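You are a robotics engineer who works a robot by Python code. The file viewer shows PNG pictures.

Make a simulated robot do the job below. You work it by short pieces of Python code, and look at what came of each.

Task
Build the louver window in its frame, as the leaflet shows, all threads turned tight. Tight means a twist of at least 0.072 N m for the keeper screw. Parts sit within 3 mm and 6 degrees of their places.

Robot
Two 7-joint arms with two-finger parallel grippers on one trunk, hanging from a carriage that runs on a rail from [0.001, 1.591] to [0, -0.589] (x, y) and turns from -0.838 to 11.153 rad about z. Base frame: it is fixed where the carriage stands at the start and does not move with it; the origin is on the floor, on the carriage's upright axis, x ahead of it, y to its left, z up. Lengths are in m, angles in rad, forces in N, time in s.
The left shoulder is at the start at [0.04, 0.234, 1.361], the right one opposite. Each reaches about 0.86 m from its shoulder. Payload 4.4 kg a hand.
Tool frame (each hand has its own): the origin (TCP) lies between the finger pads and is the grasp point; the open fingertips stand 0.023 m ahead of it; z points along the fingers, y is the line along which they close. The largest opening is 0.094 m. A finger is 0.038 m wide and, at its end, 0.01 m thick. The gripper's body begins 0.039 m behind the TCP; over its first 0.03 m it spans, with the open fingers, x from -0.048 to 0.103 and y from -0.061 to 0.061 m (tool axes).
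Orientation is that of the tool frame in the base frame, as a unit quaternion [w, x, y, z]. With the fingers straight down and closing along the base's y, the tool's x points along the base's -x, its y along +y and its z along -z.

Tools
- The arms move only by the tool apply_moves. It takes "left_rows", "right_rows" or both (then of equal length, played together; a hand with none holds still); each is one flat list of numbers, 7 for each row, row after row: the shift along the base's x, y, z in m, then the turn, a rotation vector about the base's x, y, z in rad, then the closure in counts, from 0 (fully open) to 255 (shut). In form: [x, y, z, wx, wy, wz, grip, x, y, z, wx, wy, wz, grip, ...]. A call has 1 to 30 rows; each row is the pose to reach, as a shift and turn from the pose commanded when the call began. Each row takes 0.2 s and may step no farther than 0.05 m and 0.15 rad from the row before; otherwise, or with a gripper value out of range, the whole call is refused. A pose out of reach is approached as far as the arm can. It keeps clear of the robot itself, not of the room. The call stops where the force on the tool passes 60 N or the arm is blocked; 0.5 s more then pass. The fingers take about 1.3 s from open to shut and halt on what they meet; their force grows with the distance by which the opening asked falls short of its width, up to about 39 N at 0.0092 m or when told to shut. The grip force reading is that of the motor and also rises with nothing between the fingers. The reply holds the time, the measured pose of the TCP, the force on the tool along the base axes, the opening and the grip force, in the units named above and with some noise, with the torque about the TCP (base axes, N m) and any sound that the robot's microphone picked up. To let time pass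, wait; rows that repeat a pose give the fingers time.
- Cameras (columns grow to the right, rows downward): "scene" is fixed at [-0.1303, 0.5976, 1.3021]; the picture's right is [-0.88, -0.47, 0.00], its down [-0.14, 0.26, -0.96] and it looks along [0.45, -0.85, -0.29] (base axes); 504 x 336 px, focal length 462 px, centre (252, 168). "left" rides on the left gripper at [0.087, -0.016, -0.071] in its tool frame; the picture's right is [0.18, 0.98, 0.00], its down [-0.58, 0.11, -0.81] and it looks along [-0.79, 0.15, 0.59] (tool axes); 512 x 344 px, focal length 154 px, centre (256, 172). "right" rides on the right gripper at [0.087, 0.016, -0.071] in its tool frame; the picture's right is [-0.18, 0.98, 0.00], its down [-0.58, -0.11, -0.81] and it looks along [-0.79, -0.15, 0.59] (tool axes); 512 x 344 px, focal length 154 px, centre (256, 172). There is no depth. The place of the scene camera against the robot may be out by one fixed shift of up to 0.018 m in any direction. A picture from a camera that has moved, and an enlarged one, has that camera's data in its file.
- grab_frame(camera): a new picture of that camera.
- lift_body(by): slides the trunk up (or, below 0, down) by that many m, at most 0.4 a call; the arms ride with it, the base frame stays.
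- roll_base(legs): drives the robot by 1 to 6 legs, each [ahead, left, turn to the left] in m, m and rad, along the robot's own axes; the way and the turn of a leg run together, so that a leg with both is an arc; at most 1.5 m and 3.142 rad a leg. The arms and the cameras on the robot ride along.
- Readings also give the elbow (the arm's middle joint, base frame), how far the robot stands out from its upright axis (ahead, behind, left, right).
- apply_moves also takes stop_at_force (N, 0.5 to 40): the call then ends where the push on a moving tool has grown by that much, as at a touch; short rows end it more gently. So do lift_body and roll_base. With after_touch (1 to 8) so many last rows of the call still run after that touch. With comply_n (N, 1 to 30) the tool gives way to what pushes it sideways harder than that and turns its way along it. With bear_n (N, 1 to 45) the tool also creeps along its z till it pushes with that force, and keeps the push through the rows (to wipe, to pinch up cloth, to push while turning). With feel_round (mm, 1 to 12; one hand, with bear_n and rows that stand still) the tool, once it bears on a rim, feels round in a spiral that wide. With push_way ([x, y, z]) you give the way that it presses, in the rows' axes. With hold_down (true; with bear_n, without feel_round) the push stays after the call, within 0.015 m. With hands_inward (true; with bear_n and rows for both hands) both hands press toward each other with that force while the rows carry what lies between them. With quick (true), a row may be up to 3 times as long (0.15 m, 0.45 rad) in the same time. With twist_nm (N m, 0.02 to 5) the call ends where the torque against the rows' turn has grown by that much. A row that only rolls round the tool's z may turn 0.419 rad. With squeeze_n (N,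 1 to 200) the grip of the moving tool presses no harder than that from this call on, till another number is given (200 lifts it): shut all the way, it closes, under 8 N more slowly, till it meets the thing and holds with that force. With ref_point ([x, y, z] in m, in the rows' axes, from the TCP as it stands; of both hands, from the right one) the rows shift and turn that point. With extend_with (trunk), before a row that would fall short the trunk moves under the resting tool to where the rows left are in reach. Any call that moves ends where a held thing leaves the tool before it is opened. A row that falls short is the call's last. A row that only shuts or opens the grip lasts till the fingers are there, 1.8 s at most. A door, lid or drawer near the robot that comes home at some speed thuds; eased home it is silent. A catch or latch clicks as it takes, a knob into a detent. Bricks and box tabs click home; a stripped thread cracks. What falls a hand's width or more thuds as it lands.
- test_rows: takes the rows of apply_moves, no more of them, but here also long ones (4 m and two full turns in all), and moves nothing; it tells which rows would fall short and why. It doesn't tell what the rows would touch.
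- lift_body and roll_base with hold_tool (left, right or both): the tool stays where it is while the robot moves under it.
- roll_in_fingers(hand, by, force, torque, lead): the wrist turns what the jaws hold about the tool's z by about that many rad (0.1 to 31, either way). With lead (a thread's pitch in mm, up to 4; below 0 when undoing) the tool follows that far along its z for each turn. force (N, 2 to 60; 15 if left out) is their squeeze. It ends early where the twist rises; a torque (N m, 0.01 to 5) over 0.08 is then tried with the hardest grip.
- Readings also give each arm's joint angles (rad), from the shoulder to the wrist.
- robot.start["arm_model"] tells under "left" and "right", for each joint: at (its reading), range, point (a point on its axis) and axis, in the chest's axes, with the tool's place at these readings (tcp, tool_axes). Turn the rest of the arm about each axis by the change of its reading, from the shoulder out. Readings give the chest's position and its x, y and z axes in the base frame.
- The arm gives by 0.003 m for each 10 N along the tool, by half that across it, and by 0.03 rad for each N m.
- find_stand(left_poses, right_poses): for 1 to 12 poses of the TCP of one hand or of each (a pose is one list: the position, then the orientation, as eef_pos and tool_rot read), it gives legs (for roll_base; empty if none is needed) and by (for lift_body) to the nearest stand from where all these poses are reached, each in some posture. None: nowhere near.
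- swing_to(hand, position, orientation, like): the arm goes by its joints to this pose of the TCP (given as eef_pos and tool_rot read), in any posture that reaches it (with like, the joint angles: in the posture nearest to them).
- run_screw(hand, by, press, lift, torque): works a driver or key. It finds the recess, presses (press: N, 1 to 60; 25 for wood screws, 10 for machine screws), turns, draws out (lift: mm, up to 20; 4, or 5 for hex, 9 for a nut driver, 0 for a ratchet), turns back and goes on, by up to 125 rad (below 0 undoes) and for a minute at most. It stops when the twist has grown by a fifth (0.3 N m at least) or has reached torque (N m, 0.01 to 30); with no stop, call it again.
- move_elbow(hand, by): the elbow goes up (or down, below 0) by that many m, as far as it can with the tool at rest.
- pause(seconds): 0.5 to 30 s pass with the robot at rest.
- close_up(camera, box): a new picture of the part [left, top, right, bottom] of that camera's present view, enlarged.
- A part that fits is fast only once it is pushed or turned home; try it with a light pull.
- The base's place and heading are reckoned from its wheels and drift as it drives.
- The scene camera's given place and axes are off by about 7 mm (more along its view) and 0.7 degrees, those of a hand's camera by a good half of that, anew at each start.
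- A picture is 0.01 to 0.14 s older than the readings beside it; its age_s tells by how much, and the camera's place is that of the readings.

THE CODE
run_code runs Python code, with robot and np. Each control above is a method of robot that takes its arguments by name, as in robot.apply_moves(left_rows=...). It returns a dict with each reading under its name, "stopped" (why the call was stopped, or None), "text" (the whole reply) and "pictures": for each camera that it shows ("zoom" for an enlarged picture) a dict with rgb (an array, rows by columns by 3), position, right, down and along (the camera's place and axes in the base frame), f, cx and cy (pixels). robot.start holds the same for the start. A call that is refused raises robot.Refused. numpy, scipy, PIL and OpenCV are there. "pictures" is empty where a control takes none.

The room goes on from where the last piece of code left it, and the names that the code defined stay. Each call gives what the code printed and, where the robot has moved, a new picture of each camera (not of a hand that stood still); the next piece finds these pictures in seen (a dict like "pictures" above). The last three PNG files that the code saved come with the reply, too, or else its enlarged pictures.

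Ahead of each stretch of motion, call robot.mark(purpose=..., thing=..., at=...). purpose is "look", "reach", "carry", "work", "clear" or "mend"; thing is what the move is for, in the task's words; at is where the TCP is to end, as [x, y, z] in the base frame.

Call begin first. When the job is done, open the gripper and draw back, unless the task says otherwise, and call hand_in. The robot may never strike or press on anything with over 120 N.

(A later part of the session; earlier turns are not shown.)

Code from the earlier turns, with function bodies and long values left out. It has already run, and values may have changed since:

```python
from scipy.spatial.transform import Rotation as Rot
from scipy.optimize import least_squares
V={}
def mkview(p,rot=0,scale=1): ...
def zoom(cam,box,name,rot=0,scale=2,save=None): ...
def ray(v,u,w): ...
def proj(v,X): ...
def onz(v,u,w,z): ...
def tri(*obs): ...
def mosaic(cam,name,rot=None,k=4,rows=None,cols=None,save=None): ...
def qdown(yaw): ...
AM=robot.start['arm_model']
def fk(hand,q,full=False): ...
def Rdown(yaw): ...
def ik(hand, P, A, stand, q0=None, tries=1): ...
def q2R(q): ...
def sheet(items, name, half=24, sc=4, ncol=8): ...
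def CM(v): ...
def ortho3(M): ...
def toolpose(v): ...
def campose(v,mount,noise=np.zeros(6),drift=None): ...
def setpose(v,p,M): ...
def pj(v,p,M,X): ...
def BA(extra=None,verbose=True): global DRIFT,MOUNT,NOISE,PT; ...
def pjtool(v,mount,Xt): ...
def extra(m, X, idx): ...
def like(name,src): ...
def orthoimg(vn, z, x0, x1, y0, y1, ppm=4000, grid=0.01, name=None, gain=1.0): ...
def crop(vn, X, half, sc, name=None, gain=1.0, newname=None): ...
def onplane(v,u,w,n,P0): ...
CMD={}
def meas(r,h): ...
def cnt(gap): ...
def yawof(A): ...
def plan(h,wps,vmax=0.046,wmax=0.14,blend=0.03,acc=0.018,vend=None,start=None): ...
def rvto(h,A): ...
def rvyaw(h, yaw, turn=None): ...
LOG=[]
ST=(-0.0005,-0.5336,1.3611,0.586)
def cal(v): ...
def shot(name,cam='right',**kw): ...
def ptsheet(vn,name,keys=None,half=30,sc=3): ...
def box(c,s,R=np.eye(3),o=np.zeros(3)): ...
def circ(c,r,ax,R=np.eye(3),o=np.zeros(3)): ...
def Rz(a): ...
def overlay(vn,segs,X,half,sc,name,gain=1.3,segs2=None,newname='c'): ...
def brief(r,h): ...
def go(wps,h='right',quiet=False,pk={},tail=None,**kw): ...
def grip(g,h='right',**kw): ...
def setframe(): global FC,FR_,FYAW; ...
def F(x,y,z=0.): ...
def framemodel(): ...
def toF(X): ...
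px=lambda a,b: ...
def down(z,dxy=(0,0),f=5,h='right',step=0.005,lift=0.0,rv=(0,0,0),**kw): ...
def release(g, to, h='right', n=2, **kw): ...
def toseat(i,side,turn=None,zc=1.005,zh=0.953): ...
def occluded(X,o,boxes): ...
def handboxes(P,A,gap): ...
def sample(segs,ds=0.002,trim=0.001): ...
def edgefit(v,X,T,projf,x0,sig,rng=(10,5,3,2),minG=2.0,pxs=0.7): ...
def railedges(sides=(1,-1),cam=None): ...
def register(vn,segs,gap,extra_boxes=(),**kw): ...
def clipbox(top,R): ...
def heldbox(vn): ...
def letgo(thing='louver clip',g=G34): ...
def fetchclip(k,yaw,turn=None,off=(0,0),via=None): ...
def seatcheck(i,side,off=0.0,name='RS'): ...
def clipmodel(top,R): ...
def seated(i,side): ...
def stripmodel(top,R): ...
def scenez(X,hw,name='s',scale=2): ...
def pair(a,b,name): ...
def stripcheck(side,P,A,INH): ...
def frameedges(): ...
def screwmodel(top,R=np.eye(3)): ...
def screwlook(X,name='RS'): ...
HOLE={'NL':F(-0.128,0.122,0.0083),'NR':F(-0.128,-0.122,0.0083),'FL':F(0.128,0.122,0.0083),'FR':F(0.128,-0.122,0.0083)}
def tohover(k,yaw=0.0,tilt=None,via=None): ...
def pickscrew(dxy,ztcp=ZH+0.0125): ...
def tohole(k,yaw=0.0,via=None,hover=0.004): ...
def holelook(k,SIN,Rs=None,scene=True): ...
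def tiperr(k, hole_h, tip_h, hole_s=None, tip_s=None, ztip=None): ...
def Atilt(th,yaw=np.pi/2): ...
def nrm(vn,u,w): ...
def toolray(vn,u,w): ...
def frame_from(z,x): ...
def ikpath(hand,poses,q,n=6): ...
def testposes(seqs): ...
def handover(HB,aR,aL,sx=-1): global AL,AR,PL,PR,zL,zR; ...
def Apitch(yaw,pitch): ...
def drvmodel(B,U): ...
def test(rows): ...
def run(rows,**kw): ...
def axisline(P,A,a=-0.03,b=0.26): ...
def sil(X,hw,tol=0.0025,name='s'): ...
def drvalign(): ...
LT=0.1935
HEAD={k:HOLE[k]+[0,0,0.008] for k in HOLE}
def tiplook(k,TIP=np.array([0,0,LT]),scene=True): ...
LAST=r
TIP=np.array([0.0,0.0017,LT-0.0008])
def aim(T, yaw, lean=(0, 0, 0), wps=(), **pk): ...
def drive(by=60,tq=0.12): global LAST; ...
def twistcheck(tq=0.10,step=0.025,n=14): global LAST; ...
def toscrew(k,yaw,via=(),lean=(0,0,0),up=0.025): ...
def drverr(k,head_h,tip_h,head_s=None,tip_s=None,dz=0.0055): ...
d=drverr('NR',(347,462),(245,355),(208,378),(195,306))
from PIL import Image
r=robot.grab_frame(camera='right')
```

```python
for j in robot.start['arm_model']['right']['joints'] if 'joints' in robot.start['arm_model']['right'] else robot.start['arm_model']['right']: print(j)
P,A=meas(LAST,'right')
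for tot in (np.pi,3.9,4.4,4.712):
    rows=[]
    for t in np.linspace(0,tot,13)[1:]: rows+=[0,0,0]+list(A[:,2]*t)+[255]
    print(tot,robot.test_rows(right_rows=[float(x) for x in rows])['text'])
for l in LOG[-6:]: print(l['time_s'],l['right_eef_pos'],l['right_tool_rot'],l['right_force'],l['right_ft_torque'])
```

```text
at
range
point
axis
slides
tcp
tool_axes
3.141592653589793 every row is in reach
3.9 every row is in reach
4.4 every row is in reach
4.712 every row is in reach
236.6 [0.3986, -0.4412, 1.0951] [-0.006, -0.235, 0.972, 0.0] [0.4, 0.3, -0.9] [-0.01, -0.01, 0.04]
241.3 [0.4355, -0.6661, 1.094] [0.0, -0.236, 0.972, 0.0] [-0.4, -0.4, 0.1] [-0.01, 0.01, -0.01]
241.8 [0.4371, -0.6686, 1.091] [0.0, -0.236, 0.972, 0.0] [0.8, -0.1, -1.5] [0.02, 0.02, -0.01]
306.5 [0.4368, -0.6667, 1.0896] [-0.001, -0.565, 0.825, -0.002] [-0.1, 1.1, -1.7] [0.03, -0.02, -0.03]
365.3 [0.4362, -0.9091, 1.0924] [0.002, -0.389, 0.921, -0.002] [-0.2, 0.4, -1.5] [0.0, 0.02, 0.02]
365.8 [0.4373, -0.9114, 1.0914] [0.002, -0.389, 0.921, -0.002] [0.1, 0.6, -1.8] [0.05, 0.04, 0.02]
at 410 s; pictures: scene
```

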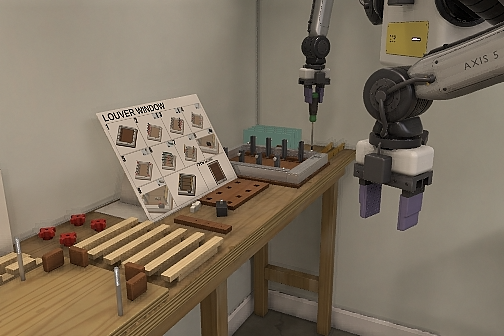

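```python
print(AM['right']['range']); print(ST)
q=np.array(LAST['right_joint angles'])
for k in ('NR','FR','FL'):
    print(k)
    H=HOLE[k]+[0,0,0.198]
    qq=ikpath('right',[(meas(LAST,'right')),(H,Rdown(1.57))],q)
    ikpath('right',[(H,Rdown(y)) for y in (1.57,0.5,-0.5,-1.57,-2.2)],qq)
```

```text
[[-1.15192, 2.96706], [-0.40143, 2.56563], [-2.56563, 2.56563], [0.03491, 2.51327], [-2.86234, 2.86234], [-2.00713, 2.00713], [-3.00197, 3.00197]]
(-0.0005, -0.5336, 1.3611, 0.586)
NR
   right [ 0.436 -0.91   1.083] err 0.000 [-0.06  2.21 -1.16  2.25  1.49 -0.27 -0.65] elbow [ 0.36 -0.96  1.56]
   right [ 0.436 -0.91   1.083] err 0.000 [ 0.05  2.18 -1.2   2.25  1.49 -0.35  0.4 ] elbow [ 0.34 -0.98  1.55]
   right [ 0.436 -0.91   1.083] err 0.000 [ 0.14  2.16 -1.24  2.25  1.48 -0.41  1.38] elbow [ 0.33 -0.99  1.54]
   right [ 0.436 -0.91   1.083] err 0.000 [ 0.23  2.14 -1.29  2.25  1.47 -0.47  2.44] elbow [ 0.32 -1.    1.54]
   right [ 0.436 -0.91   1.083] err 0.000 [ 0.93  2.11 -1.65  2.25  1.4  -0.88  2.98] elbow [ 0.24 -1.06  1.46]
FR
   right [ 0.692 -0.911  1.083] err 0.000 [-0.55  1.86 -0.18  1.39  2.04 -0.92 -1.27] elbow [ 0.43 -0.96  1.43]
   right [ 0.692 -0.911  1.083] err 0.000 [-0.64  1.99 -0.28  1.39  2.28 -0.79 -0.31] elbow [ 0.45 -0.93  1.46]
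   right [ 0.692 -0.911  1.083] err 0.000 [-0.74  2.13 -0.39  1.39  2.61 -0.68  0.49] elbow [ 0.47 -0.89  1.48]
   right [ 0.692 -0.911  1.083] err 0.000 [-0.81  2.22 -0.46  1.39  2.84 -0.64  1.41] elbow [ 0.48 -0.87  1.49]
   right [ 0.692 -0.911  1.083] err 0.000 [-0.81  2.22 -0.46  1.39  2.84 -0.64  2.04] elbow [ 0.48 -0.87  1.49]
FL
   right [ 0.692 -0.667  1.083] err 0.000 [-0.99  2.31  0.18  1.55  2.18 -0.73 -0.82] elbow [ 0.51 -0.81  1.48]
   right [ 0.692 -0.667  1.083] err 0.000 [-0.98  2.46 -0.01  1.55  2.49 -0.6   0.06] elbow [ 0.51 -0.76  1.5 ]
   right [ 0.692 -0.667  1.083] err 0.000 [-0.98  2.55 -0.1   1.55  2.69 -0.55  0.91] elbow [ 0.51 -0.73  1.51]
   right [ 0.692 -0.667  1.083] err 0.000 [-0.98  2.55 -0.1   1.55  2.69 -0.56  1.98] elbow [ 0.51 -0.73  1.51]
   right [ 0.692 -0.667  1.083] err 0.000 [-0.98  2.55 -0.1   1.55  2.69 -0.56  2.61] elbow [ 0.51 -0.73  1.51]
at 410 s; pictures: none, as the robot has not moved
```

```python
def ease(tot,step,acc=0.5):
    # angles of the rows of one eased turn
    n=max(1,int(np.ceil(abs(tot)/step+1))); w=np.ones(n)
    if n>2: w[0]=w[-1]=acc
    return np.cumsum(w)/w.sum()*tot
TURNED={'NR':7.086,'FR':0.0,'FL':0.0}
def tipinfo(r,tag=''):
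    P,A=meas(r,'right'); T=P+A@TIP
    print(tag,'t=%.1f'%r['time_s'],'tip',((T-HOLE[CUR])*1000).round(1),'yaw %.3f'%yawof(A),'lean',(A[:2,2]).round(4),'F',r['right_force'],'T',r['right_ft_torque'],'q',np.round(r['right_joint angles'],2)[[0,4,5,6]],'turned %.2f'%TURNED[CUR],r['stopped'] or '',[l for l in r['text'].split('\n') if 'sound' in l.lower() or 'crack' in l or 'click' in l])
def stroke(tot,step=0.40,tq=0.10,wait=1):
    global LAST
    P,A=meas(LAST,'right'); ax=CMD['right'][1][:,2]; rows=[]
    for t in list(np.zeros(wait))+list(ease(tot,step)): rows+=[0,0,0]+list(ax*t)+[255]
    r=robot.apply_moves(right_rows=[float(x) for x in rows],bear_n=8,twist_nm=tq,ref_point=[float(x) for x in A@TIP]); LAST=r; LOG.append(r); CMD['right']=meas(r,'right')
    d=(yawof(A)-yawof(CMD['right'][1])+0.3)%(2*np.pi)-0.3; TURNED[CUR]+=d; tipinfo(r,'turn'); return r
CUR='NR'
robot.mark(purpose='work',thing='keeper screw',at=[0.4358,-0.9109,1.082])
tipinfo(LAST,'start')
r=stroke(3.95,wait=2)
print(r['text'])
P,A=tiplook('NR',TIP)
```

```text
start t=410.0 tip [ 0.5 -1.9  5.8] yaw 2.410 lean [0.007  0.0016] F [0.3, 0.2, -0.4] T [-0.02, 0.0, 0.04] q [-0.17  1.41 -0.19 -1.39] turned 7.09  []
turn t=413.4 tip [ 0.  -1.1  4.3] yaw -1.537 lean [0.0112 0.0058] F [0.3, 0.3, 7.9] T [0.06, -0.05, 0.0] q [ 0.42  1.4  -0.55  2.41] turned 11.03  []
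time_s: 413.4
left_eef_pos: [0.0007, -0.0533, 1.0501]
left_tool_rot: [0.002, -0.564, 0.826, 0.003]
left_force: [-0.8, 0.0, 0.8]
left_ft_torque: [0.04, 0.0, -0.03]
left_finger_gap: 0.0517
left_gripper_force: 0.0
left_joint angles: [0.557, 1.595, -1.164, 2.386, 1.108, -1.155, 1.51]
left_elbow: [-0.287, 0.0075, 1.3593]
right_eef_pos: [0.4317, -0.9122, 1.0819]
right_tool_rot: [0.002, 0.695, 0.719, 0.006]
right_force: [0.3, 0.3, 7.9]
right_ft_torque: [0.06, -0.05, 0.0]
right_finger_gap: 0.0286
right_gripper_force: 39.4
right_joint angles: [0.419, 2.108, -1.412, 2.251, 1.405, -0.55, 2.412]
right_elbow: [0.2941, -1.0243, 1.5211]
right joints allow a turn about the tool's z of: [0.524, -6.283]
trunk travel left (down, up): [-0.585, 0.185]
robot x, y, heading: [-0.0, -0.5294, 0.583]
stands out: [0.32, 0.095, 0.68, 0.638]
chest position: [0.0008, -0.534, 1.3688]
chest axes: [[0.8332, 0.553, 0.0002], [-0.553, 0.8332, -0.0005], [-0.0005, 0.0003, 1.0]]
tool [ 0.4326 -0.9126  1.0816] tip-head (raw) mm [ 0.91 -1.42 -3.97]
at 413 s; pictures: scene, right, a.png
```

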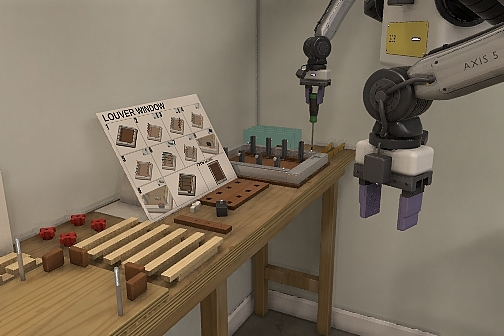

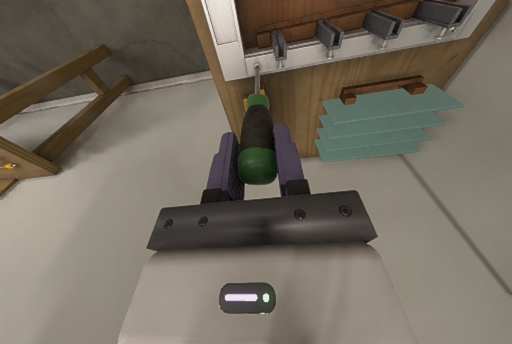

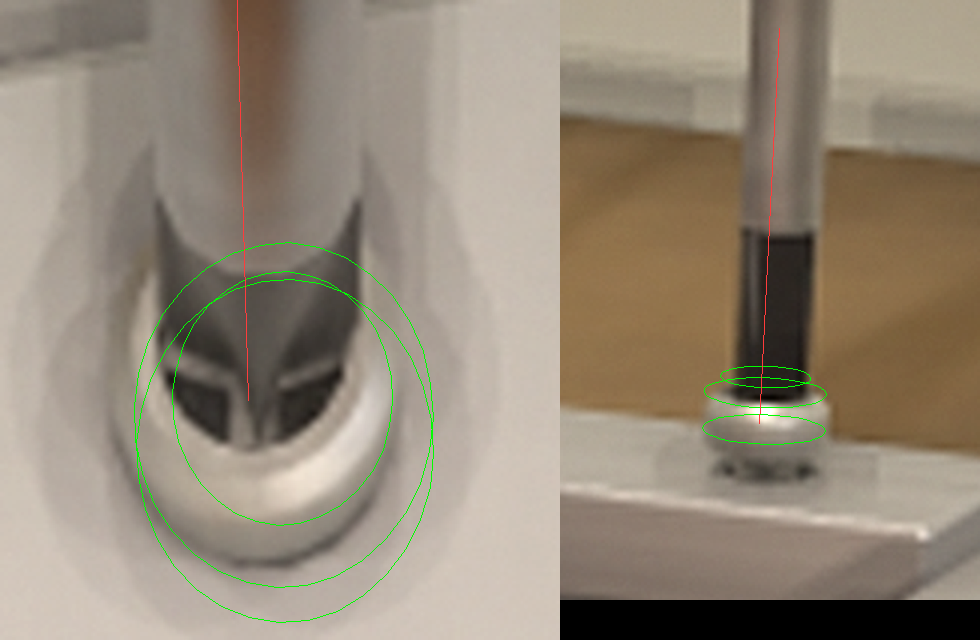

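```python
def windback(tot,txy=None,lean=(0,0,0),lift=0.005,step=0.40):
    global LAST
    P,A=CMD['right']; T=P+A@TIP; y0=yawof(A)
    d=np.zeros(2) if txy is None else HOLE[CUR][:2]+np.array(txy)-T[:2]
    Aof=lambda y: Rot.from_rotvec(lean).as_matrix()@Rdown(y)@Rot.from_rotvec([0.006,0,0]).as_matrix()
    A1=Aof(y0); seq=[(0.5,0.6*lift,0.0),(1,lift,0.03)]+[(1,lift,0.03+t) for t in ease(tot-0.03,step)]+[(1,0.55*lift,tot),(1,0.001,tot)]
    rows=[]; prev=np.zeros(3); r1=Rot.from_matrix(A1@A.T).as_rotvec()
    for s,z,t in seq:
        rv=(Rot.from_rotvec(-A1[:,2]*t)*Rot.from_rotvec(r1*s)).as_rotvec(); n=np.linalg.norm(rv)
        if n>1e-6 and np.linalg.norm(rv/n*(n-2*np.pi)-prev)<np.linalg.norm(rv-prev): rv=rv/n*(n-2*np.pi)
        prev=rv; rows+=[d[0]*s,d[1]*s,z]+list(rv)+[255]
    r=robot.apply_moves(right_rows=[float(x) for x in rows],ref_point=[float(x) for x in A@TIP]); LAST=r; LOG.append(r)
    A2=Rot.from_rotvec(prev).as_matrix()@A; CMD['right']=(T+[d[0],d[1],0.001]-A2@TIP,A2); tipinfo(r,'back'); return r
r=windback(1.5*np.pi+0.04,(0.0004,-0.0014))
P,A=tiplook('NR',TIP)
```

```text
back t=417.0 tip [ 1.7 -1.9  4.1] yaw -3.072 lean [-0.0042  0.0059] F [0.3, -2.0, 6.7] T [-0.18, 0.0, -0.01] q [-0.01  1.48 -0.31 -2.3 ] turned 11.03  []
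tool [ 0.4393 -0.9102  1.0809] tip-head (raw) mm [ 3.31 -0.79 -4.7 ]
at 417 s; pictures: scene, right, a.png
```

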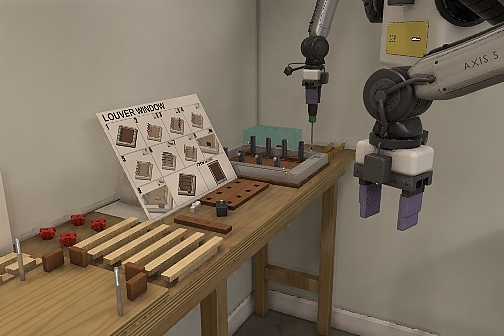

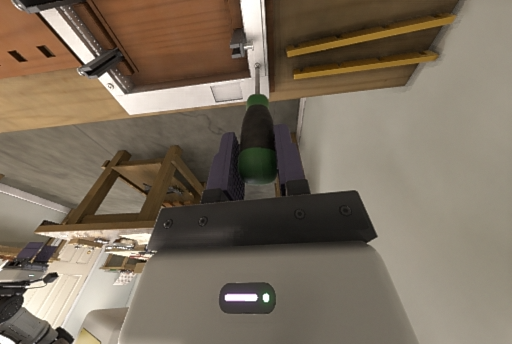

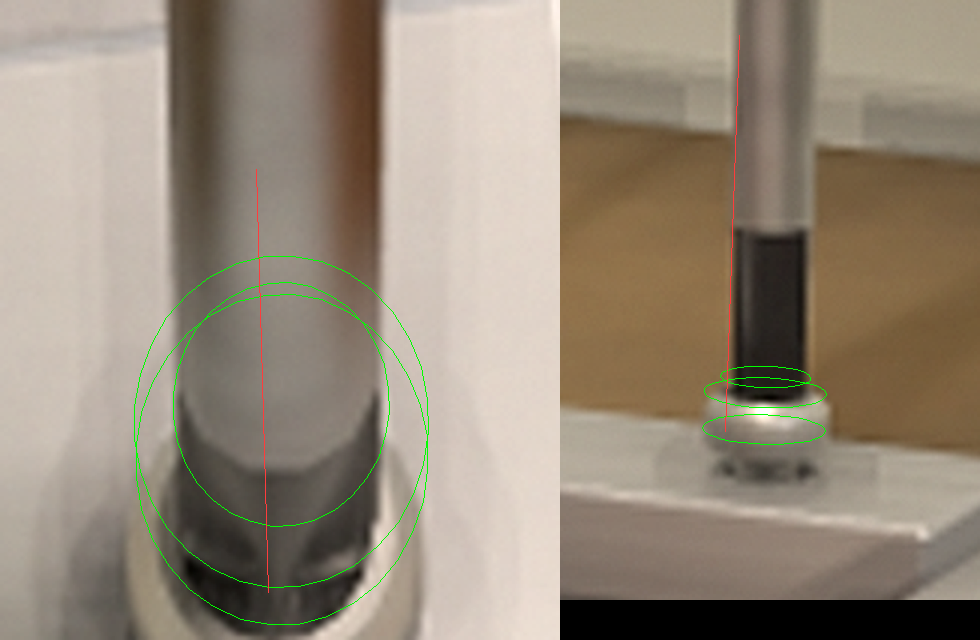

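```python
def stroke(tot,step=0.40,tq=0.10,wait=1):
    global LAST
    P,A=CMD['right']; T=P+A@TIP; y0=yawof(meas(LAST,'right')[1]); ax=A[:,2]; rows=[]
    for t in list(np.zeros(wait))+list(ease(tot,step)): rows+=[0,0,0]+list(ax*t)+[255]
    r=robot.apply_moves(right_rows=[float(x) for x in rows],bear_n=8,twist_nm=tq,ref_point=[float(x) for x in A@TIP]); LAST=r; LOG.append(r)
    Pm,Am=meas(r,'right'); d=(y0-yawof(Am)+0.3)%(2*np.pi)-0.3; TURNED[CUR]+=d
    A2=Rot.from_rotvec(ax*(d if r['stopped'] else tot)).as_matrix()@A; P2=T-A2@TIP; P2[2]=Pm[2]-0.00035*r['right_force'][2]
    CMD['right']=(P2,A2); tipinfo(r,'turn'); return r
def windback(tot,d=(0,0),lift=0.0075,step=0.40,end=0.001):
    global LAST
    P,A=CMD['right']; T=P+A@TIP; ax=-A[:,2]
    seq=[(0,0.6*lift,0.0),(1,lift,0.02)]+[(1,lift,0.02+t) for t in ease(tot-0.02,step)]+[(1,0.55*lift,tot),(1,end,tot)]
    rows=[]
    for s,z,t in seq: rows+=[d[0]*s,d[1]*s,z]+list(ax*t)+[255]
    r=robot.apply_moves(right_rows=[float(x) for x in rows],ref_point=[float(x) for x in A@TIP]); LAST=r; LOG.append(r)
    A2=Rot.from_rotvec(ax*tot).as_matrix()@A; CMD['right']=(T+[d[0],d[1],end]-A2@TIP,A2); tipinfo(r,'back'); return r
def side(r): t=r['right_ft_torque']; return np.array([-t[1],t[0]])/0.193
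r=stroke(1.5*np.pi+0.04); print(side(r))
if not r['stopped']:
    r=windback(1.5*np.pi+0.04,(0,-0.0005)); print(side(r))
    r=stroke(1.5*np.pi+0.04); print(side(r))
P,A=tiplook('NR',TIP)
```

```text
turn t=420.7 tip [-0.3 -0.7  2.8] yaw -1.541 lean [-0.0099 -0.0016] F [0.4, 0.6, 8.8] T [0.04, -0.11, 0.01] q [ 0.39  1.44 -0.57  2.4 ] turned 15.79  []
[0.5699 0.2073]
back t=424.5 tip [ 0.9 -1.3  3.6] yaw -3.074 lean [-0.0101  0.0037] F [0.5, 0.2, 5.0] T [-0.13, -0.01, -0.04] q [ 0.03  1.47 -0.35 -2.3 ] turned 15.79  []
[ 0.0518 -0.6736]
turn t=428.1 tip [-0.3 -2.6  3.3] yaw -1.537 lean [-0.0156  0.0011] F [-0.6, 0.1, 8.8] T [0.01, 0.07, 0.03] q [ 0.42  1.46 -0.59  2.37] turned 20.53  []
[-0.3627  0.0518]
tool [ 0.4387 -0.9124  1.0798] tip-head (raw) mm [ 1.79 -2.06 -5.88]
at 428 s; pictures: scene, right, a.png
```

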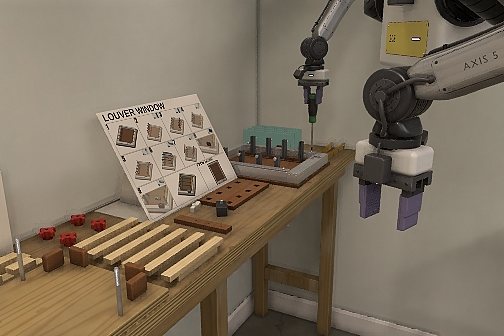

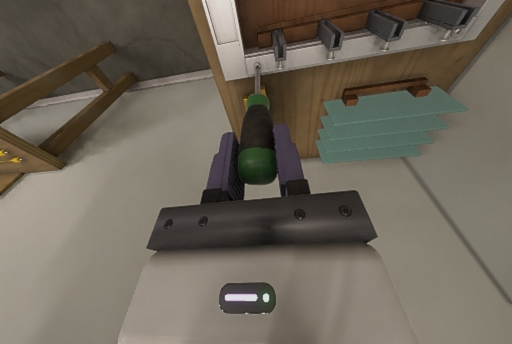

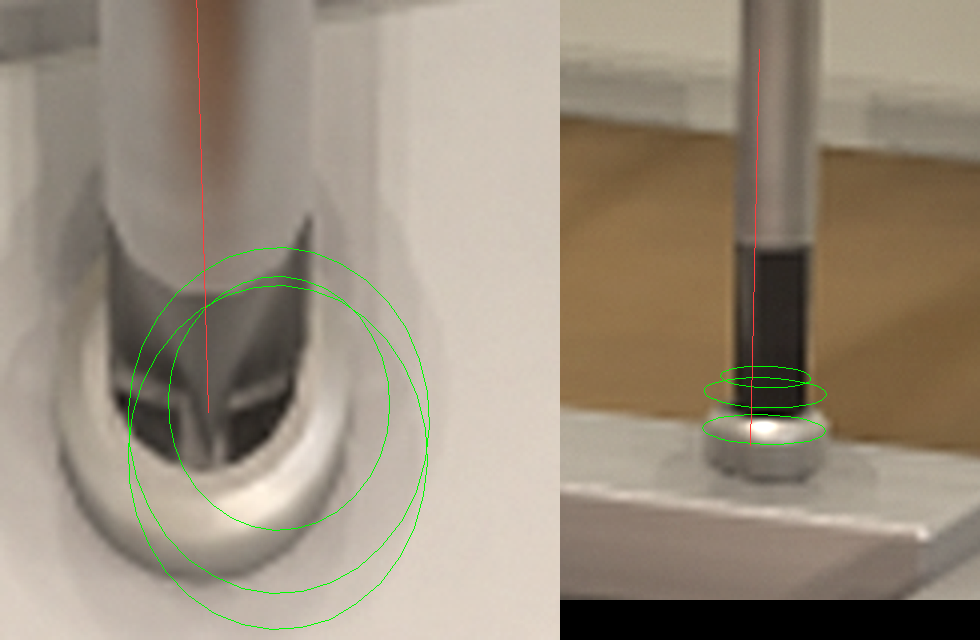

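```python
ims=[]
for k in ('NR','NL','FR'):
    acc=[]
    for i in range(3):
        scenez(HOLE[k]+[0,0,0.003],10.5,'sc')
        acc.append(np.asarray(V['sc']['im'],float))
    V['sc']['im']=Image.fromarray(np.mean(acc,0).astype('uint8'))
    ims.append(overlay('sc',[circ(HOLE[k],0.004)] if False else [],(504,336),(110,110),2,None,1.3,newname='cb'+k))
W=sum(i.width for i in ims); o=Image.new('RGB',(W,ims[0].height)); x=0
for i in ims: o.paste(i,(x,0)); x+=i.width
o.save('a.png'); print(o.size)
for k in ('NR','NL','FR'): print(k,proj('cb'+k,HOLE[k]),proj('cb'+k,HOLE[k]+[0,0,0.001]))
```

```text
(1320, 440)
NR [215.7486 270.555 ] [216.4031 253.0844]
NL [220.1287 277.1743] [220.5233 257.3959]
FR [219.9031 268.3989] [219.8585 251.9874]
at 428 s; pictures: a.png
```

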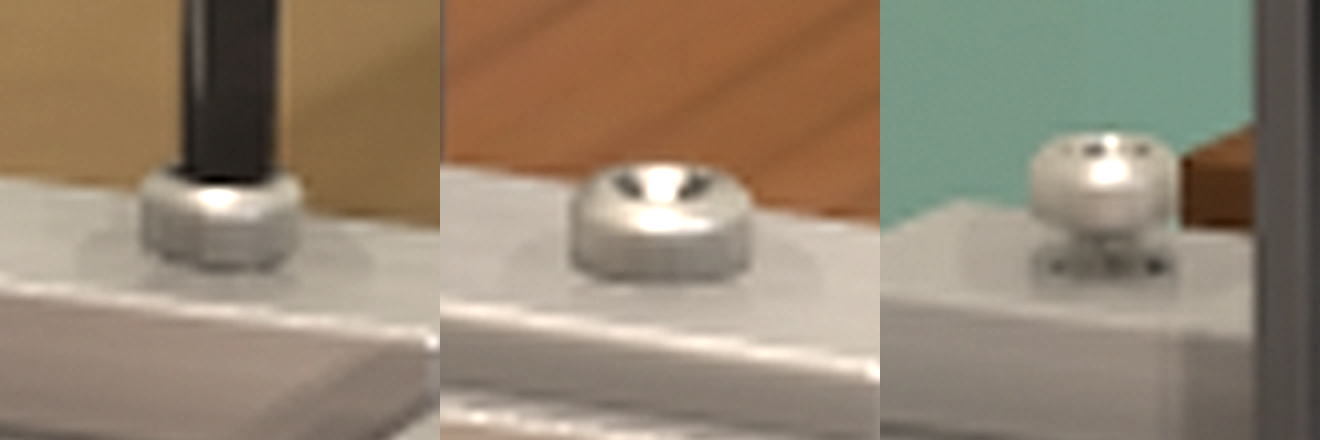

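```python
r=windback(np.pi+0.04); print(side(r))
r=stroke(1.6,step=0.06,tq=0.09); print(side(r))
if not r['stopped']:
    r=stroke(1.58,step=0.056,tq=0.09,wait=0); print(side(r))
P,A=tiplook('NR',TIP)
```

```text
back t=431.0 tip [ 0.7 -1.9  2.8] yaw 1.640 lean [-0.0028 -0.0001] F [-1.1, -0.9, 4.4] T [-0.05, 0.16, 0.02] q [ 0.17  1.45 -0.44 -0.74] turned 20.53  []
[-0.829  -0.2591]
turn t=437.2 tip [ 0.4 -0.8  1.8] yaw 0.044 lean [0. 0.] F [-0.3, 1.0, 5.2] T [0.22, 0.08, 0.01] q [ 0.3   1.44 -0.5   0.83] turned 22.13  []
[-0.4145  1.1399]
turn t=443.6 tip [ 1.5 -2.3  2.6] yaw -1.533 lean [-0.0112 -0.0059] F [0.3, -0.5, 5.7] T [0.0, 0.01, 0.01] q [ 0.42  1.44 -0.59  2.39] turned 23.70  []
[-0.0518  0.    ]
tool [ 0.4372 -0.912   1.0787] tip-head (raw) mm [ 1.21 -2.44 -6.89]
at 444 s; pictures: scene, a.png
```

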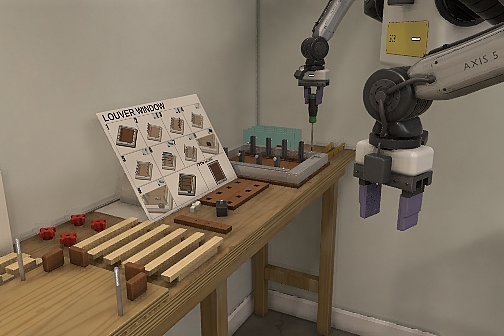

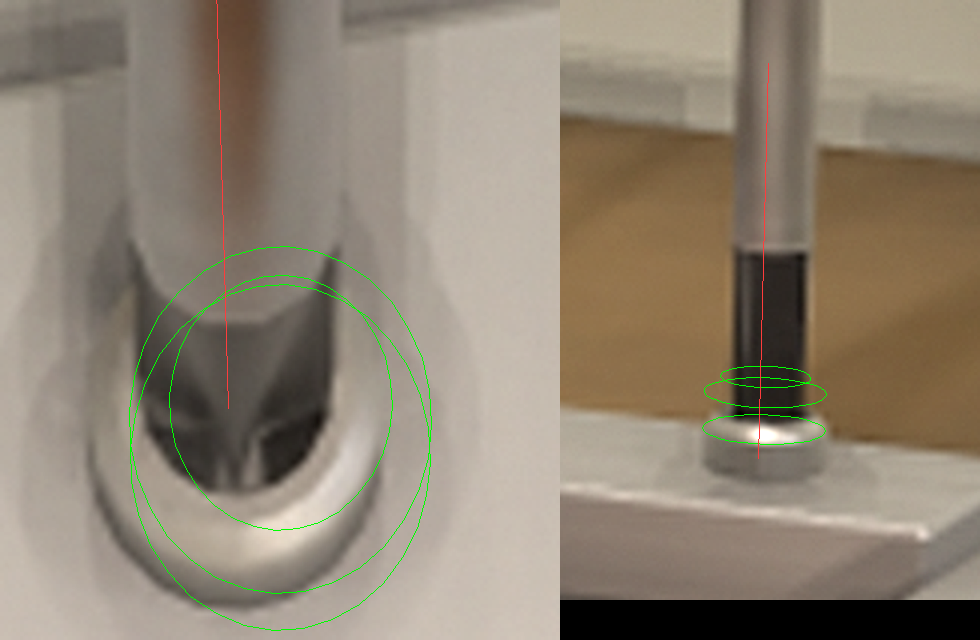

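```python
r=windback(np.pi+0.04); print(side(r))
r=stroke(1.6,step=0.06,tq=0.09); print(side(r))
if not r['stopped']:
    r=stroke(1.58,step=0.056,tq=0.09,wait=0); print(side(r))
P,A=tiplook('NR',TIP)
```

```text
back t=446.7 tip [ 0.6 -1.   1.6] yaw 1.641 lean [-0.0086  0.0025] F [-0.9, -0.1, 5.8] T [0.06, 0.25, 0.0] q [ 0.16  1.47 -0.43 -0.76] turned 23.70  []
[-1.2953  0.3109]
turn t=452.8 tip [ 1.6 -2.2  2.2] yaw 0.044 lean [ 0.    -0.002] F [0.1, 1.3, 7.6] T [0.26, 0.06, -0.02] q [ 0.3   1.44 -0.51  0.83] turned 25.30  []
[-0.3109  1.3472]
turn t=460.5 tip [ 1.3 -2.6  1.5] yaw -1.019 lean [-0.0037 -0.0025] F [-0.3, -0.7, 0.6] T [-0.01, -0.01, 0.03] q [ 0.38  1.44 -0.56  1.88] turned 26.37 stopped in row 21 (right hand): the torque grew by the amount asked; the commanded pose is now the measured one []
[ 0.0518 -0.0518]
tool [ 0.4356 -0.9137  1.0785] tip-head (raw) mm [ 0.5  -3.38 -7.1 ]
at 461 s; pictures: scene, right, a.png
```

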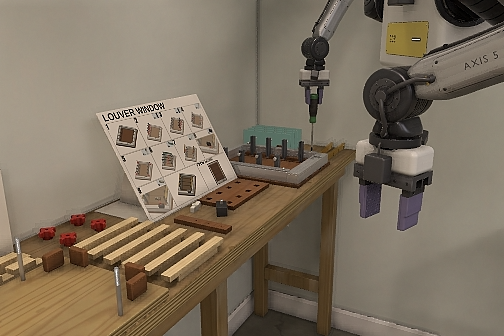

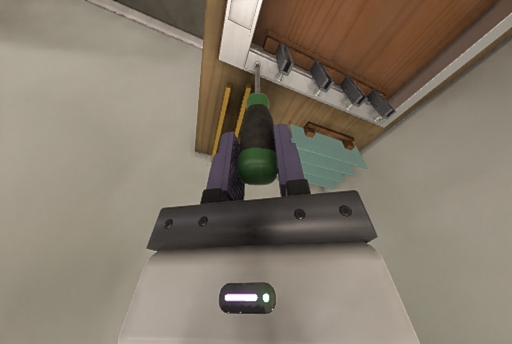

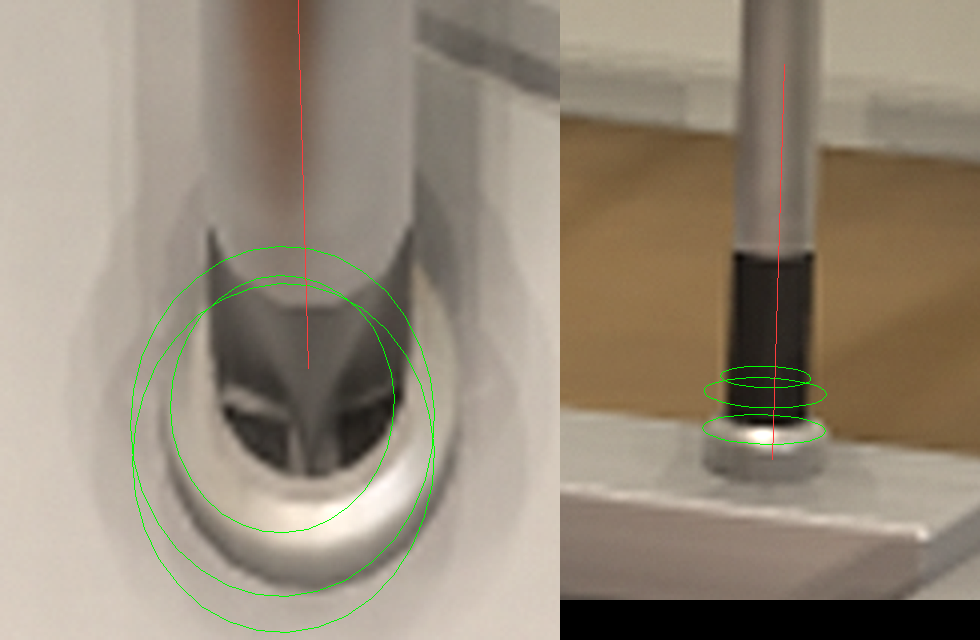

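```python
CMD['right']=meas(LAST,'right')
r=twistcheck(0.10)
```

```text
R t=466.5 pos [ 0.4363 -0.9132  1.0802] yaw -1.3198 tilt [0.0002 0.01  ] err [0. 0. 0.] F [-0.9, 1.2, 5.9] T [0.08, 0.06, 0.03] gap 0.0286 gf 39.6 elbow [ 0.3  -1.02  1.52] q [ 0.4   2.1  -1.38  2.23  1.45 -0.57  2.16] chest z 1.3685
turned 0.30037779705562473
at 467 s; pictures: scene, right
```

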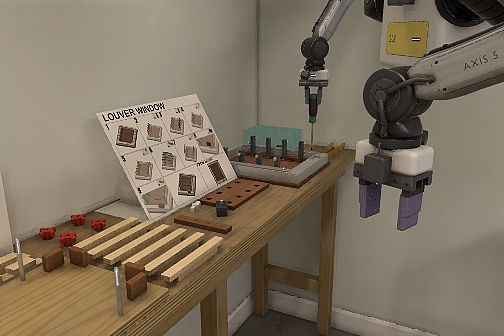

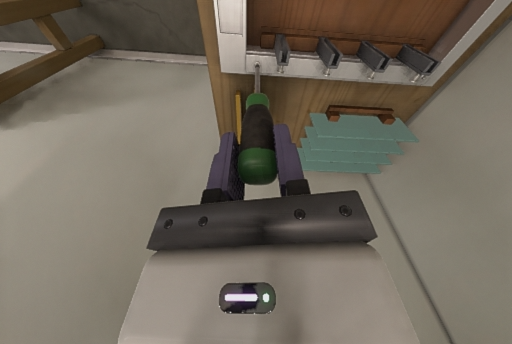

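```python
print(LAST['text'])
P,A=tiplook('NR',TIP)
```

```text
time_s: 466.5
left_eef_pos: [0.0006, -0.0535, 1.0501]
left_tool_rot: [0.002, -0.564, 0.826, 0.003]
left_force: [-0.7, -0.2, 0.2]
left_ft_torque: [-0.02, 0.01, 0.04]
left_finger_gap: 0.0517
left_gripper_force: 0.0
left_joint angles: [0.557, 1.595, -1.164, 2.386, 1.11, -1.155, 1.51]
left_elbow: [-0.291, 0.0109, 1.3582]
right_eef_pos: [0.4363, -0.9132, 1.0802]
right_tool_rot: [-0.004, 0.613, 0.79, -0.003]
right_force: [-0.9, 1.2, 5.9]
right_ft_torque: [0.08, 0.06, 0.03]
right_finger_gap: 0.0286
right_gripper_force: 39.6
right_joint angles: [0.396, 2.096, -1.384, 2.231, 1.452, -0.567, 2.161]
right_elbow: [0.3034, -1.017, 1.5198]
right joints allow a turn about the tool's z of: [0.873, -6.283]
trunk travel left (down, up): [-0.585, 0.185]
robot x, y, heading: [-0.0, -0.5294, 0.583]
stands out: [0.32, 0.094, 0.68, 0.641]
chest position: [0.0001, -0.5335, 1.3685]
chest axes: [[0.8332, 0.553, 0.0001], [-0.553, 0.8332, -0.0005], [-0.0004, 0.0004, 1.0]]
tool [ 0.4372 -0.9127  1.0786] tip-head (raw) mm [ 1.68 -1.87 -7.01]
at 467 s; pictures: a.png
```

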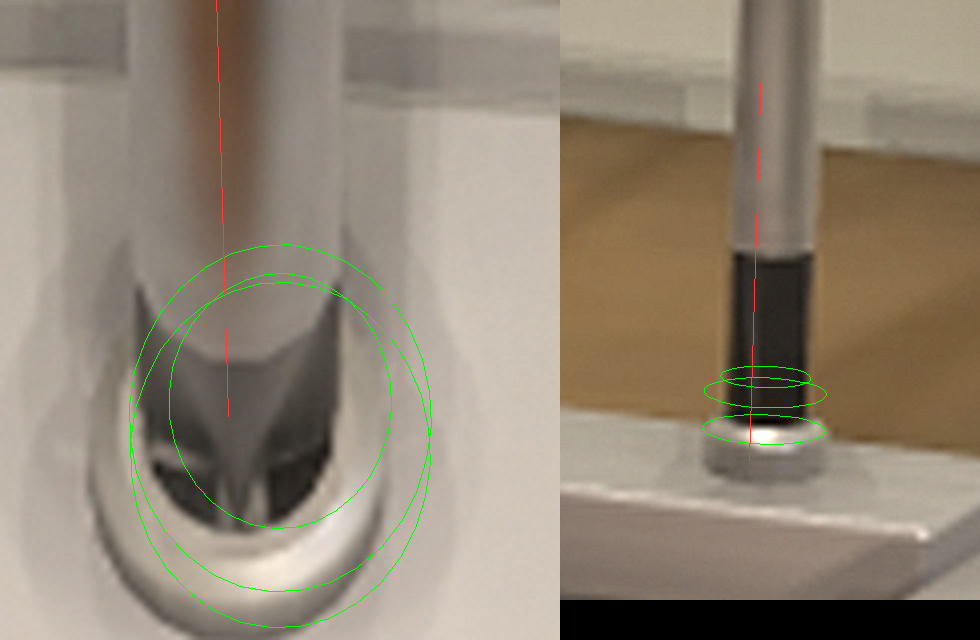

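```python
TURNED['NR']+=0.3
r=stroke(0.75,step=0.04,tq=0.11,wait=1); print(side(r)); print(r['text'])
```

```text
turn t=473.8 tip [ 0.4 -4.3  2.1] yaw -2.064 lean [-0.012  -0.0072] F [-0.2, 0.0, 6.2] T [0.05, 0.06, 0.2] q [ 0.45  1.43 -0.61  2.92] turned 27.41  []
[-0.3109  0.2591]
time_s: 473.8
left_eef_pos: [0.0004, -0.0532, 1.0501]
left_tool_rot: [0.002, -0.564, 0.826, 0.003]
left_force: [-0.5, 0.5, -0.8]
left_ft_torque: [0.04, -0.01, 0.01]
left_finger_gap: 0.0517
left_gripper_force: 0.0
left_joint angles: [0.557, 1.595, -1.164, 2.386, 1.11, -1.155, 1.51]
left_elbow: [-0.291, 0.0109, 1.3582]
right_eef_pos: [0.4368, -0.912, 1.0797]
right_tool_rot: [0.0, 0.858, 0.513, -0.007]
right_force: [-0.2, 0.0, 6.2]
right_ft_torque: [0.05, 0.06, 0.2]
right_finger_gap: 0.0286
right_gripper_force: 39.0
right_joint angles: [0.45, 2.089, -1.408, 2.238, 1.429, -0.609, 2.918]
right_elbow: [0.2969, -1.023, 1.5145]
right joints allow a turn about the tool's z of: [0.0, -6.283]
trunk travel left (down, up): [-0.585, 0.185]
robot x, y, heading: [-0.0, -0.5294, 0.583]
stands out: [0.32, 0.098, 0.68, 0.64]
chest position: [0.0, -0.5333, 1.3685]
chest axes: [[0.8332, 0.553, 0.0001], [-0.553, 0.8332, -0.0003], [-0.0002, 0.0002, 1.0]]
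at 474 s; pictures: scene, right
```

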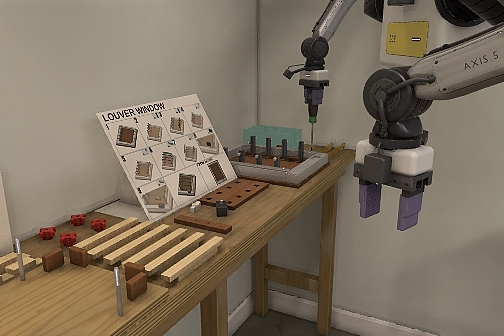

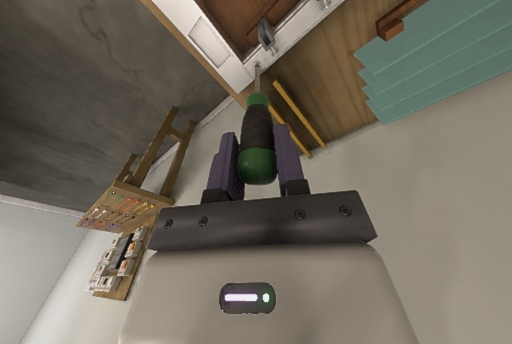

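```python
CUR='FR'
p=CMD['right'][0]; T=HEAD['FR']+[0.0008,-0.0018,0.005]
A=Rdown(1.57)@Rot.from_rotvec([0.006,0,0]).as_matrix(); P=T-A@TIP
rv=rvto('right',A); n=np.linalg.norm(rv)
if rv[2]<0: rv=rv/n*(n-2*np.pi)
print(rv,P)
robot.mark(purpose='carry',thing='screwdriver',at=list(P))
r=go([(p+[0,0,0.012],None,None),(p+[0,0,0.055],rv*0.08,None),(P+[0,0,0.042],rv,None),(P,None,None)],pk=dict(blend=[0.004,0.012,0.012],vmax=0.04,wmax=0.145,acc=0.012,vend=0.005))
P,A=tiplook('FR',TIP)
```

```text
[0.0074 0.0071 3.6398] [ 0.6929 -0.9125  1.0906]
R t=480.7 pos [ 0.6933 -0.9107  1.089 ] yaw 1.5708 tilt [ 0.0028 -0.    ] err [ 0.4  1.8 -1.6] F [-0.8, -0.6, -1.0] T [-0.01, 0.01, -0.02] gap 0.0286 gf 38.9 elbow [ 0.4  -1.    1.35] q [ 0.56  1.56 -0.9   1.38  1.63 -1.24 -1.18] chest z 1.3685
tool [ 0.6926 -0.9118  1.0895] tip-head (raw) mm [-0.82 -0.58  3.9 ]
at 481 s; pictures: scene, right, a.png
```

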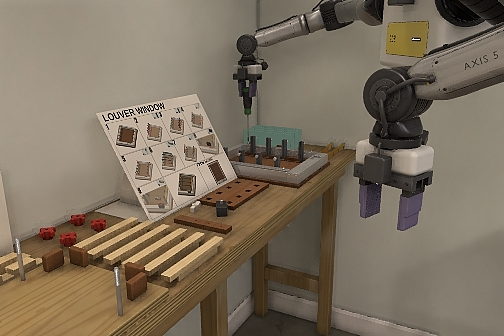

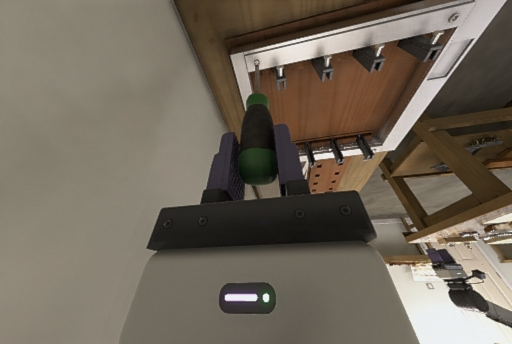

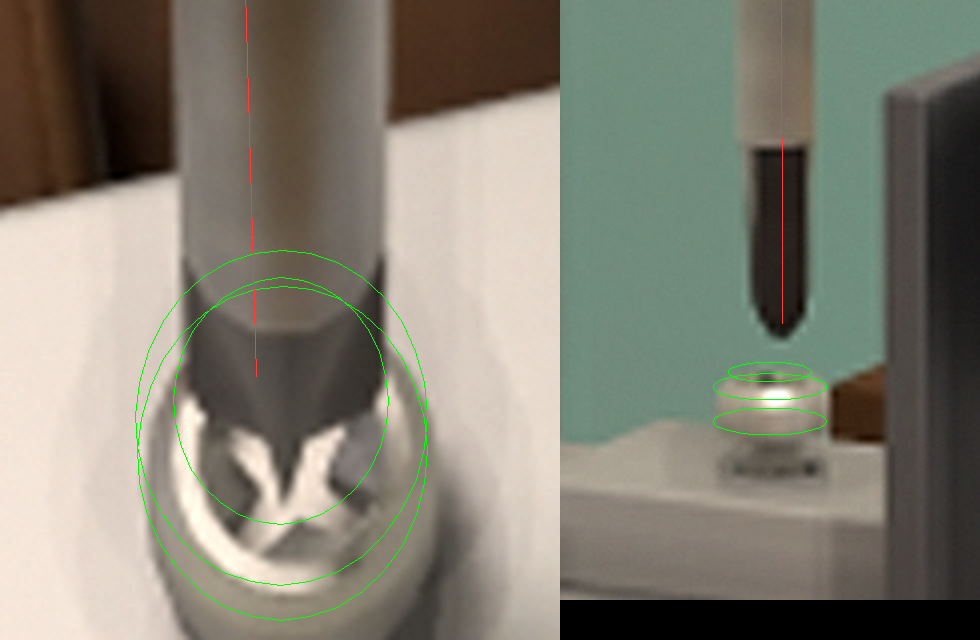

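```python
robot.mark(purpose='work',thing='keeper screw',at=[0.6929,-0.9125,1.080])
r=stroke(np.pi+0.04,step=0.2,tq=0.13,wait=4); print(side(r))
P,A=tiplook('FR',TIP)
```

```text
turn t=485.4 tip [ 1.9 -3.8  3.9] yaw -1.619 lean [ 0.0111 -0.0088] F [-2.3, -1.2, 7.4] T [-0.15, 0.28, 0.0] q [ 0.49  1.62 -1.21  2.03] turned 3.19  []
[-1.4508 -0.7772]
tool [ 0.6887 -0.9115  1.0822] tip-head (raw) mm [ 0.62 -2.32 -3.37]
at 485 s; pictures: scene, right, a.png
```

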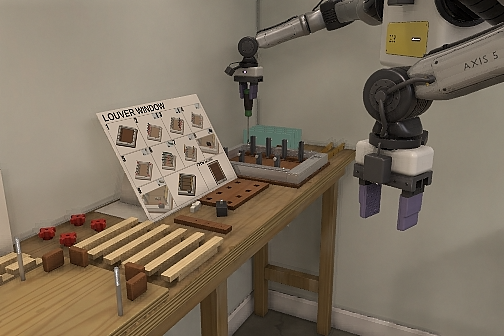

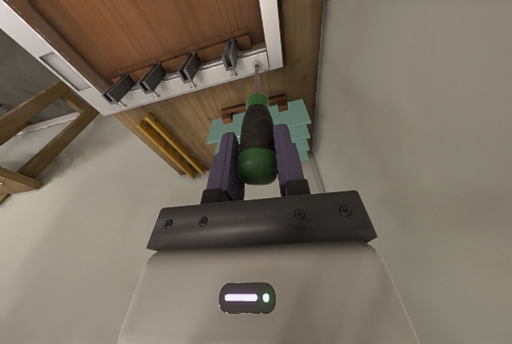

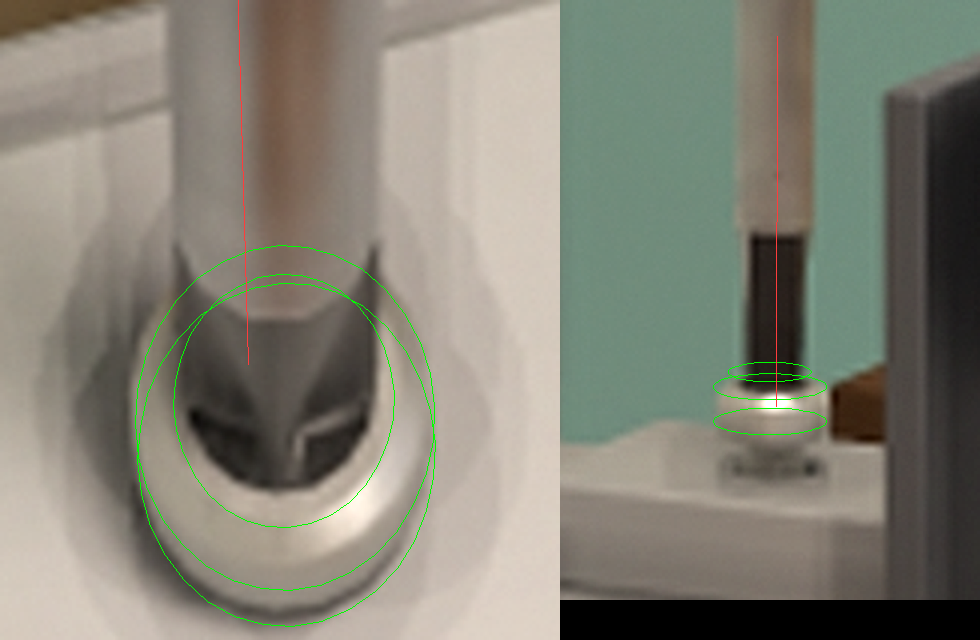

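```python
def rundown(n,d0=(0,0),step=0.40):
    for i in range(n):
        r=windback(np.pi+0.04,d0 if i==0 else (0,0)); s1=side(r)
        if r['stopped'] or np.linalg.norm(s1)>3 or r['right_force'][2]>14: print('check',s1); return r
        r=stroke(np.pi+0.04,step=step,tq=0.13); s2=side(r); print('   side',s1.round(1),s2.round(1))
        if r['stopped'] or np.linalg.norm(s2)>3: return r
    return r
r=rundown(6,(-0.0007,-0.0004))
P,A=tiplook('FR',TIP)
```

```text
back t=488.4 tip [-0.7  0.9  6.7] yaw 1.562 lean [ 0.0014 -0.0014] F [-1.3, 0.3, 8.6] T [-0.02, 0.11, 0.02] q [ 0.46  1.62 -1.23 -1.16] turned 3.19  []
turn t=491.2 tip [ 2.7 -3.7  7. ] yaw -1.610 lean [ 0.011  -0.0144] F [-0.1, -1.2, 6.8] T [-0.27, 0.05, 0.02] q [ 0.41  1.61 -1.22  2.03] turned 6.36  []
   side [-0.6 -0.1] [-0.3 -1.4]
back t=494.1 tip [-0.9  1.   6. ] yaw 1.565 lean [0. 0.] F [0.1, -0.2, 5.9] T [-0.13, 0.09, -0.01] q [ 0.39  1.62 -1.24 -1.17] turned 6.36  []
turn t=496.9 tip [ 3.7 -2.8  6.6] yaw -1.608 lean [ 0.0139 -0.0116] F [0.5, -0.4, 6.5] T [-0.21, 0.02, 0.02] q [ 0.35  1.62 -1.21  2.03] turned 9.54  []
   side [-0.5 -0.7] [-0.1 -1.1]
back t=500.0 tip [-1.5 -0.9  5.3] yaw 1.567 lean [-0.0028 -0.0028] F [-1.1, -0.4, 5.2] T [-0.17, 0.15, 0.03] q [ 0.34  1.61 -1.24 -1.17] turned 9.54  []
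turn t=502.8 tip [ 1.6 -2.9  5.1] yaw -1.615 lean [ 0.0054 -0.0114] F [-0.5, -1.2, 7.1] T [-0.3, 0.11, 0.04] q [ 0.31  1.61 -1.23  2.02] turned 12.72  []
   side [-0.8 -0.9] [-0.6 -1.6]
back t=505.8 tip [-0.5  0.4  7.1] yaw 1.567 lean [-0.0071  0.0071] F [-1.0, 0.1, 10.8] T [0.07, 0.33, -0.01] q [ 0.3   1.62 -1.26 -1.18] turned 12.72  []
turn t=508.6 tip [ 2.5 -3.   5.4] yaw -1.613 lean [ 0.0083 -0.0087] F [-0.6, -0.6, 8.5] T [-0.15, 0.17, 0.03] q [ 0.27  1.61 -1.22  2.03] turned 15.90  []
   side [-1.7  0.4] [-0.9 -0.8]
back t=511.6 tip [-0.9  0.5  9.4] yaw 1.568 lean [-0.0028  0.0028] F [-1.9, 0.1, 11.5] T [-0.02, 0.4, 0.0] q [ 0.27  1.62 -1.25 -1.18] turned 15.90  []
turn t=514.4 tip [ 3.9 -2.1  8.5] yaw -1.610 lean [ 0.0167 -0.0116] F [0.2, -0.7, 7.0] T [-0.08, 0.08, -0.01] q [ 0.24  1.61 -1.21  2.03] turned 19.07  []
   side [-2.1 -0.1] [-0.4 -0.4]
back t=517.4 tip [-1.2  3.1 11. ] yaw 1.565 lean [-0.0099  0.0071] F [-2.7, -0.3, 10.4] T [-0.07, 0.42, -0.03] q [ 0.25  1.62 -1.27 -1.18] turned 19.07  []
turn t=520.2 tip [ 3.9  0.9 10.4] yaw -1.613 lean [ 0.0141 -0.0031] F [-1.1, 0.0, 7.0] T [-0.1, 0.04, 0.0] q [ 0.22  1.62 -1.22  2.02] turned 22.25  []
   side [-2.2 -0.4] [-0.2 -0.5]
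tool [ 0.6895 -0.9097  1.0875] tip-head (raw) mm [2.41 0.51 1.92]
at 520 s; pictures: scene, right, a.png
```

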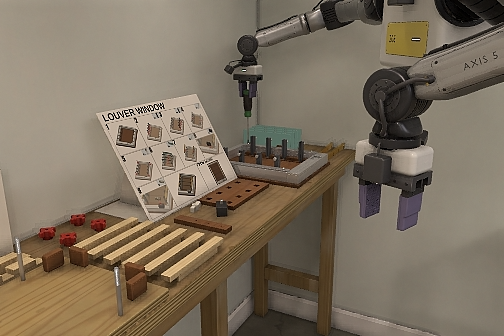

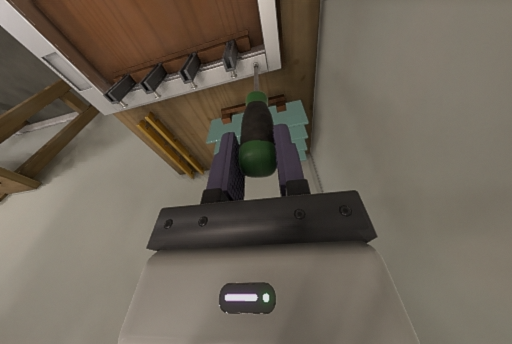

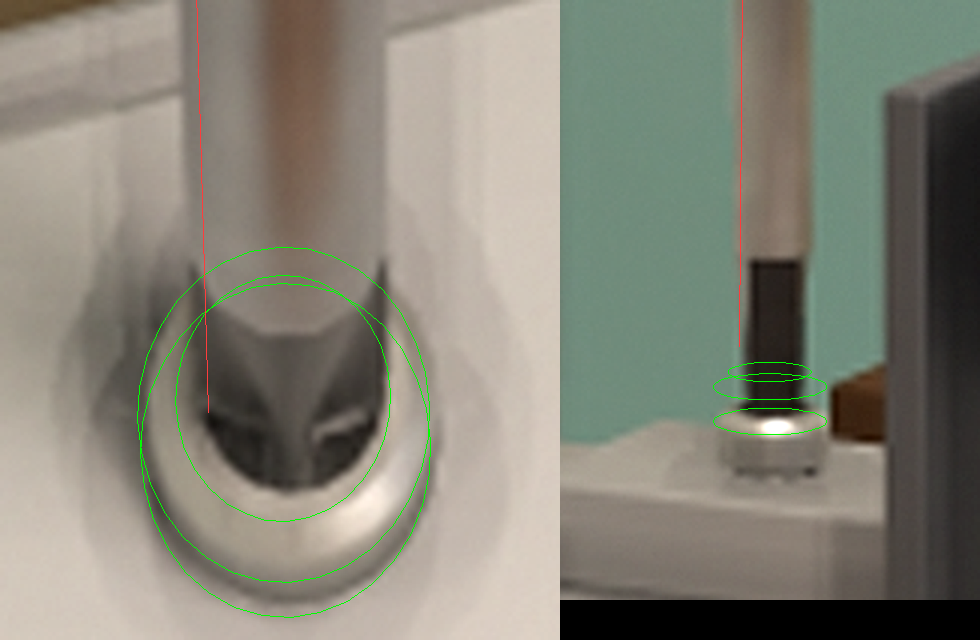

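```python
for l in LOG[-16:]: print(l['time_s'],l['right_finger_gap'],l['right_gripper_force'],l['right_eef_pos'])
P,A=meas(LAST,'right')
v=cal(zoom('right',[205,55,315,215],'RG',180,1))
a=V['RG']['im']; scenez(P+[0,0,-0.02],24,'sg',1); b=V['sg']['im']
a=a.resize((int(a.width*672/a.height),672)); b=b.resize((1008,672)); pair(a,b,'a.png')
```

```text
473.8 0.0286 39.0 [0.4368, -0.912, 1.0797]
477.4 0.0286 38.6 [0.5718, -0.9106, 1.13]
480.7 0.0286 38.9 [0.6933, -0.9107, 1.089]
485.4 0.0286 38.7 [0.6896, -0.9127, 1.0815]
488.4 0.0282 39.4 [0.6923, -0.9095, 1.0843]
491.2 0.0282 39.4 [0.6904, -0.9116, 1.0846]
494.1 0.0282 38.6 [0.6923, -0.9097, 1.0836]
496.9 0.0282 38.6 [0.6909, -0.9112, 1.0842]
500.0 0.0282 39.1 [0.6923, -0.9111, 1.0829]
502.8 0.0282 39.4 [0.6904, -0.9113, 1.0827]
505.8 0.0282 39.4 [0.6941, -0.9117, 1.0847]
508.6 0.0282 39.4 [0.6907, -0.9119, 1.083]
511.6 0.0282 39.2 [0.6929, -0.9107, 1.087]
514.4 0.0282 39.0 [0.6905, -0.9105, 1.0861]
517.4 0.0282 39.0 [0.6939, -0.909, 1.0886]
520.2 0.0282 39.1 [0.691, -0.9091, 1.088]
at 520 s; pictures: none, as the robot has not moved
```

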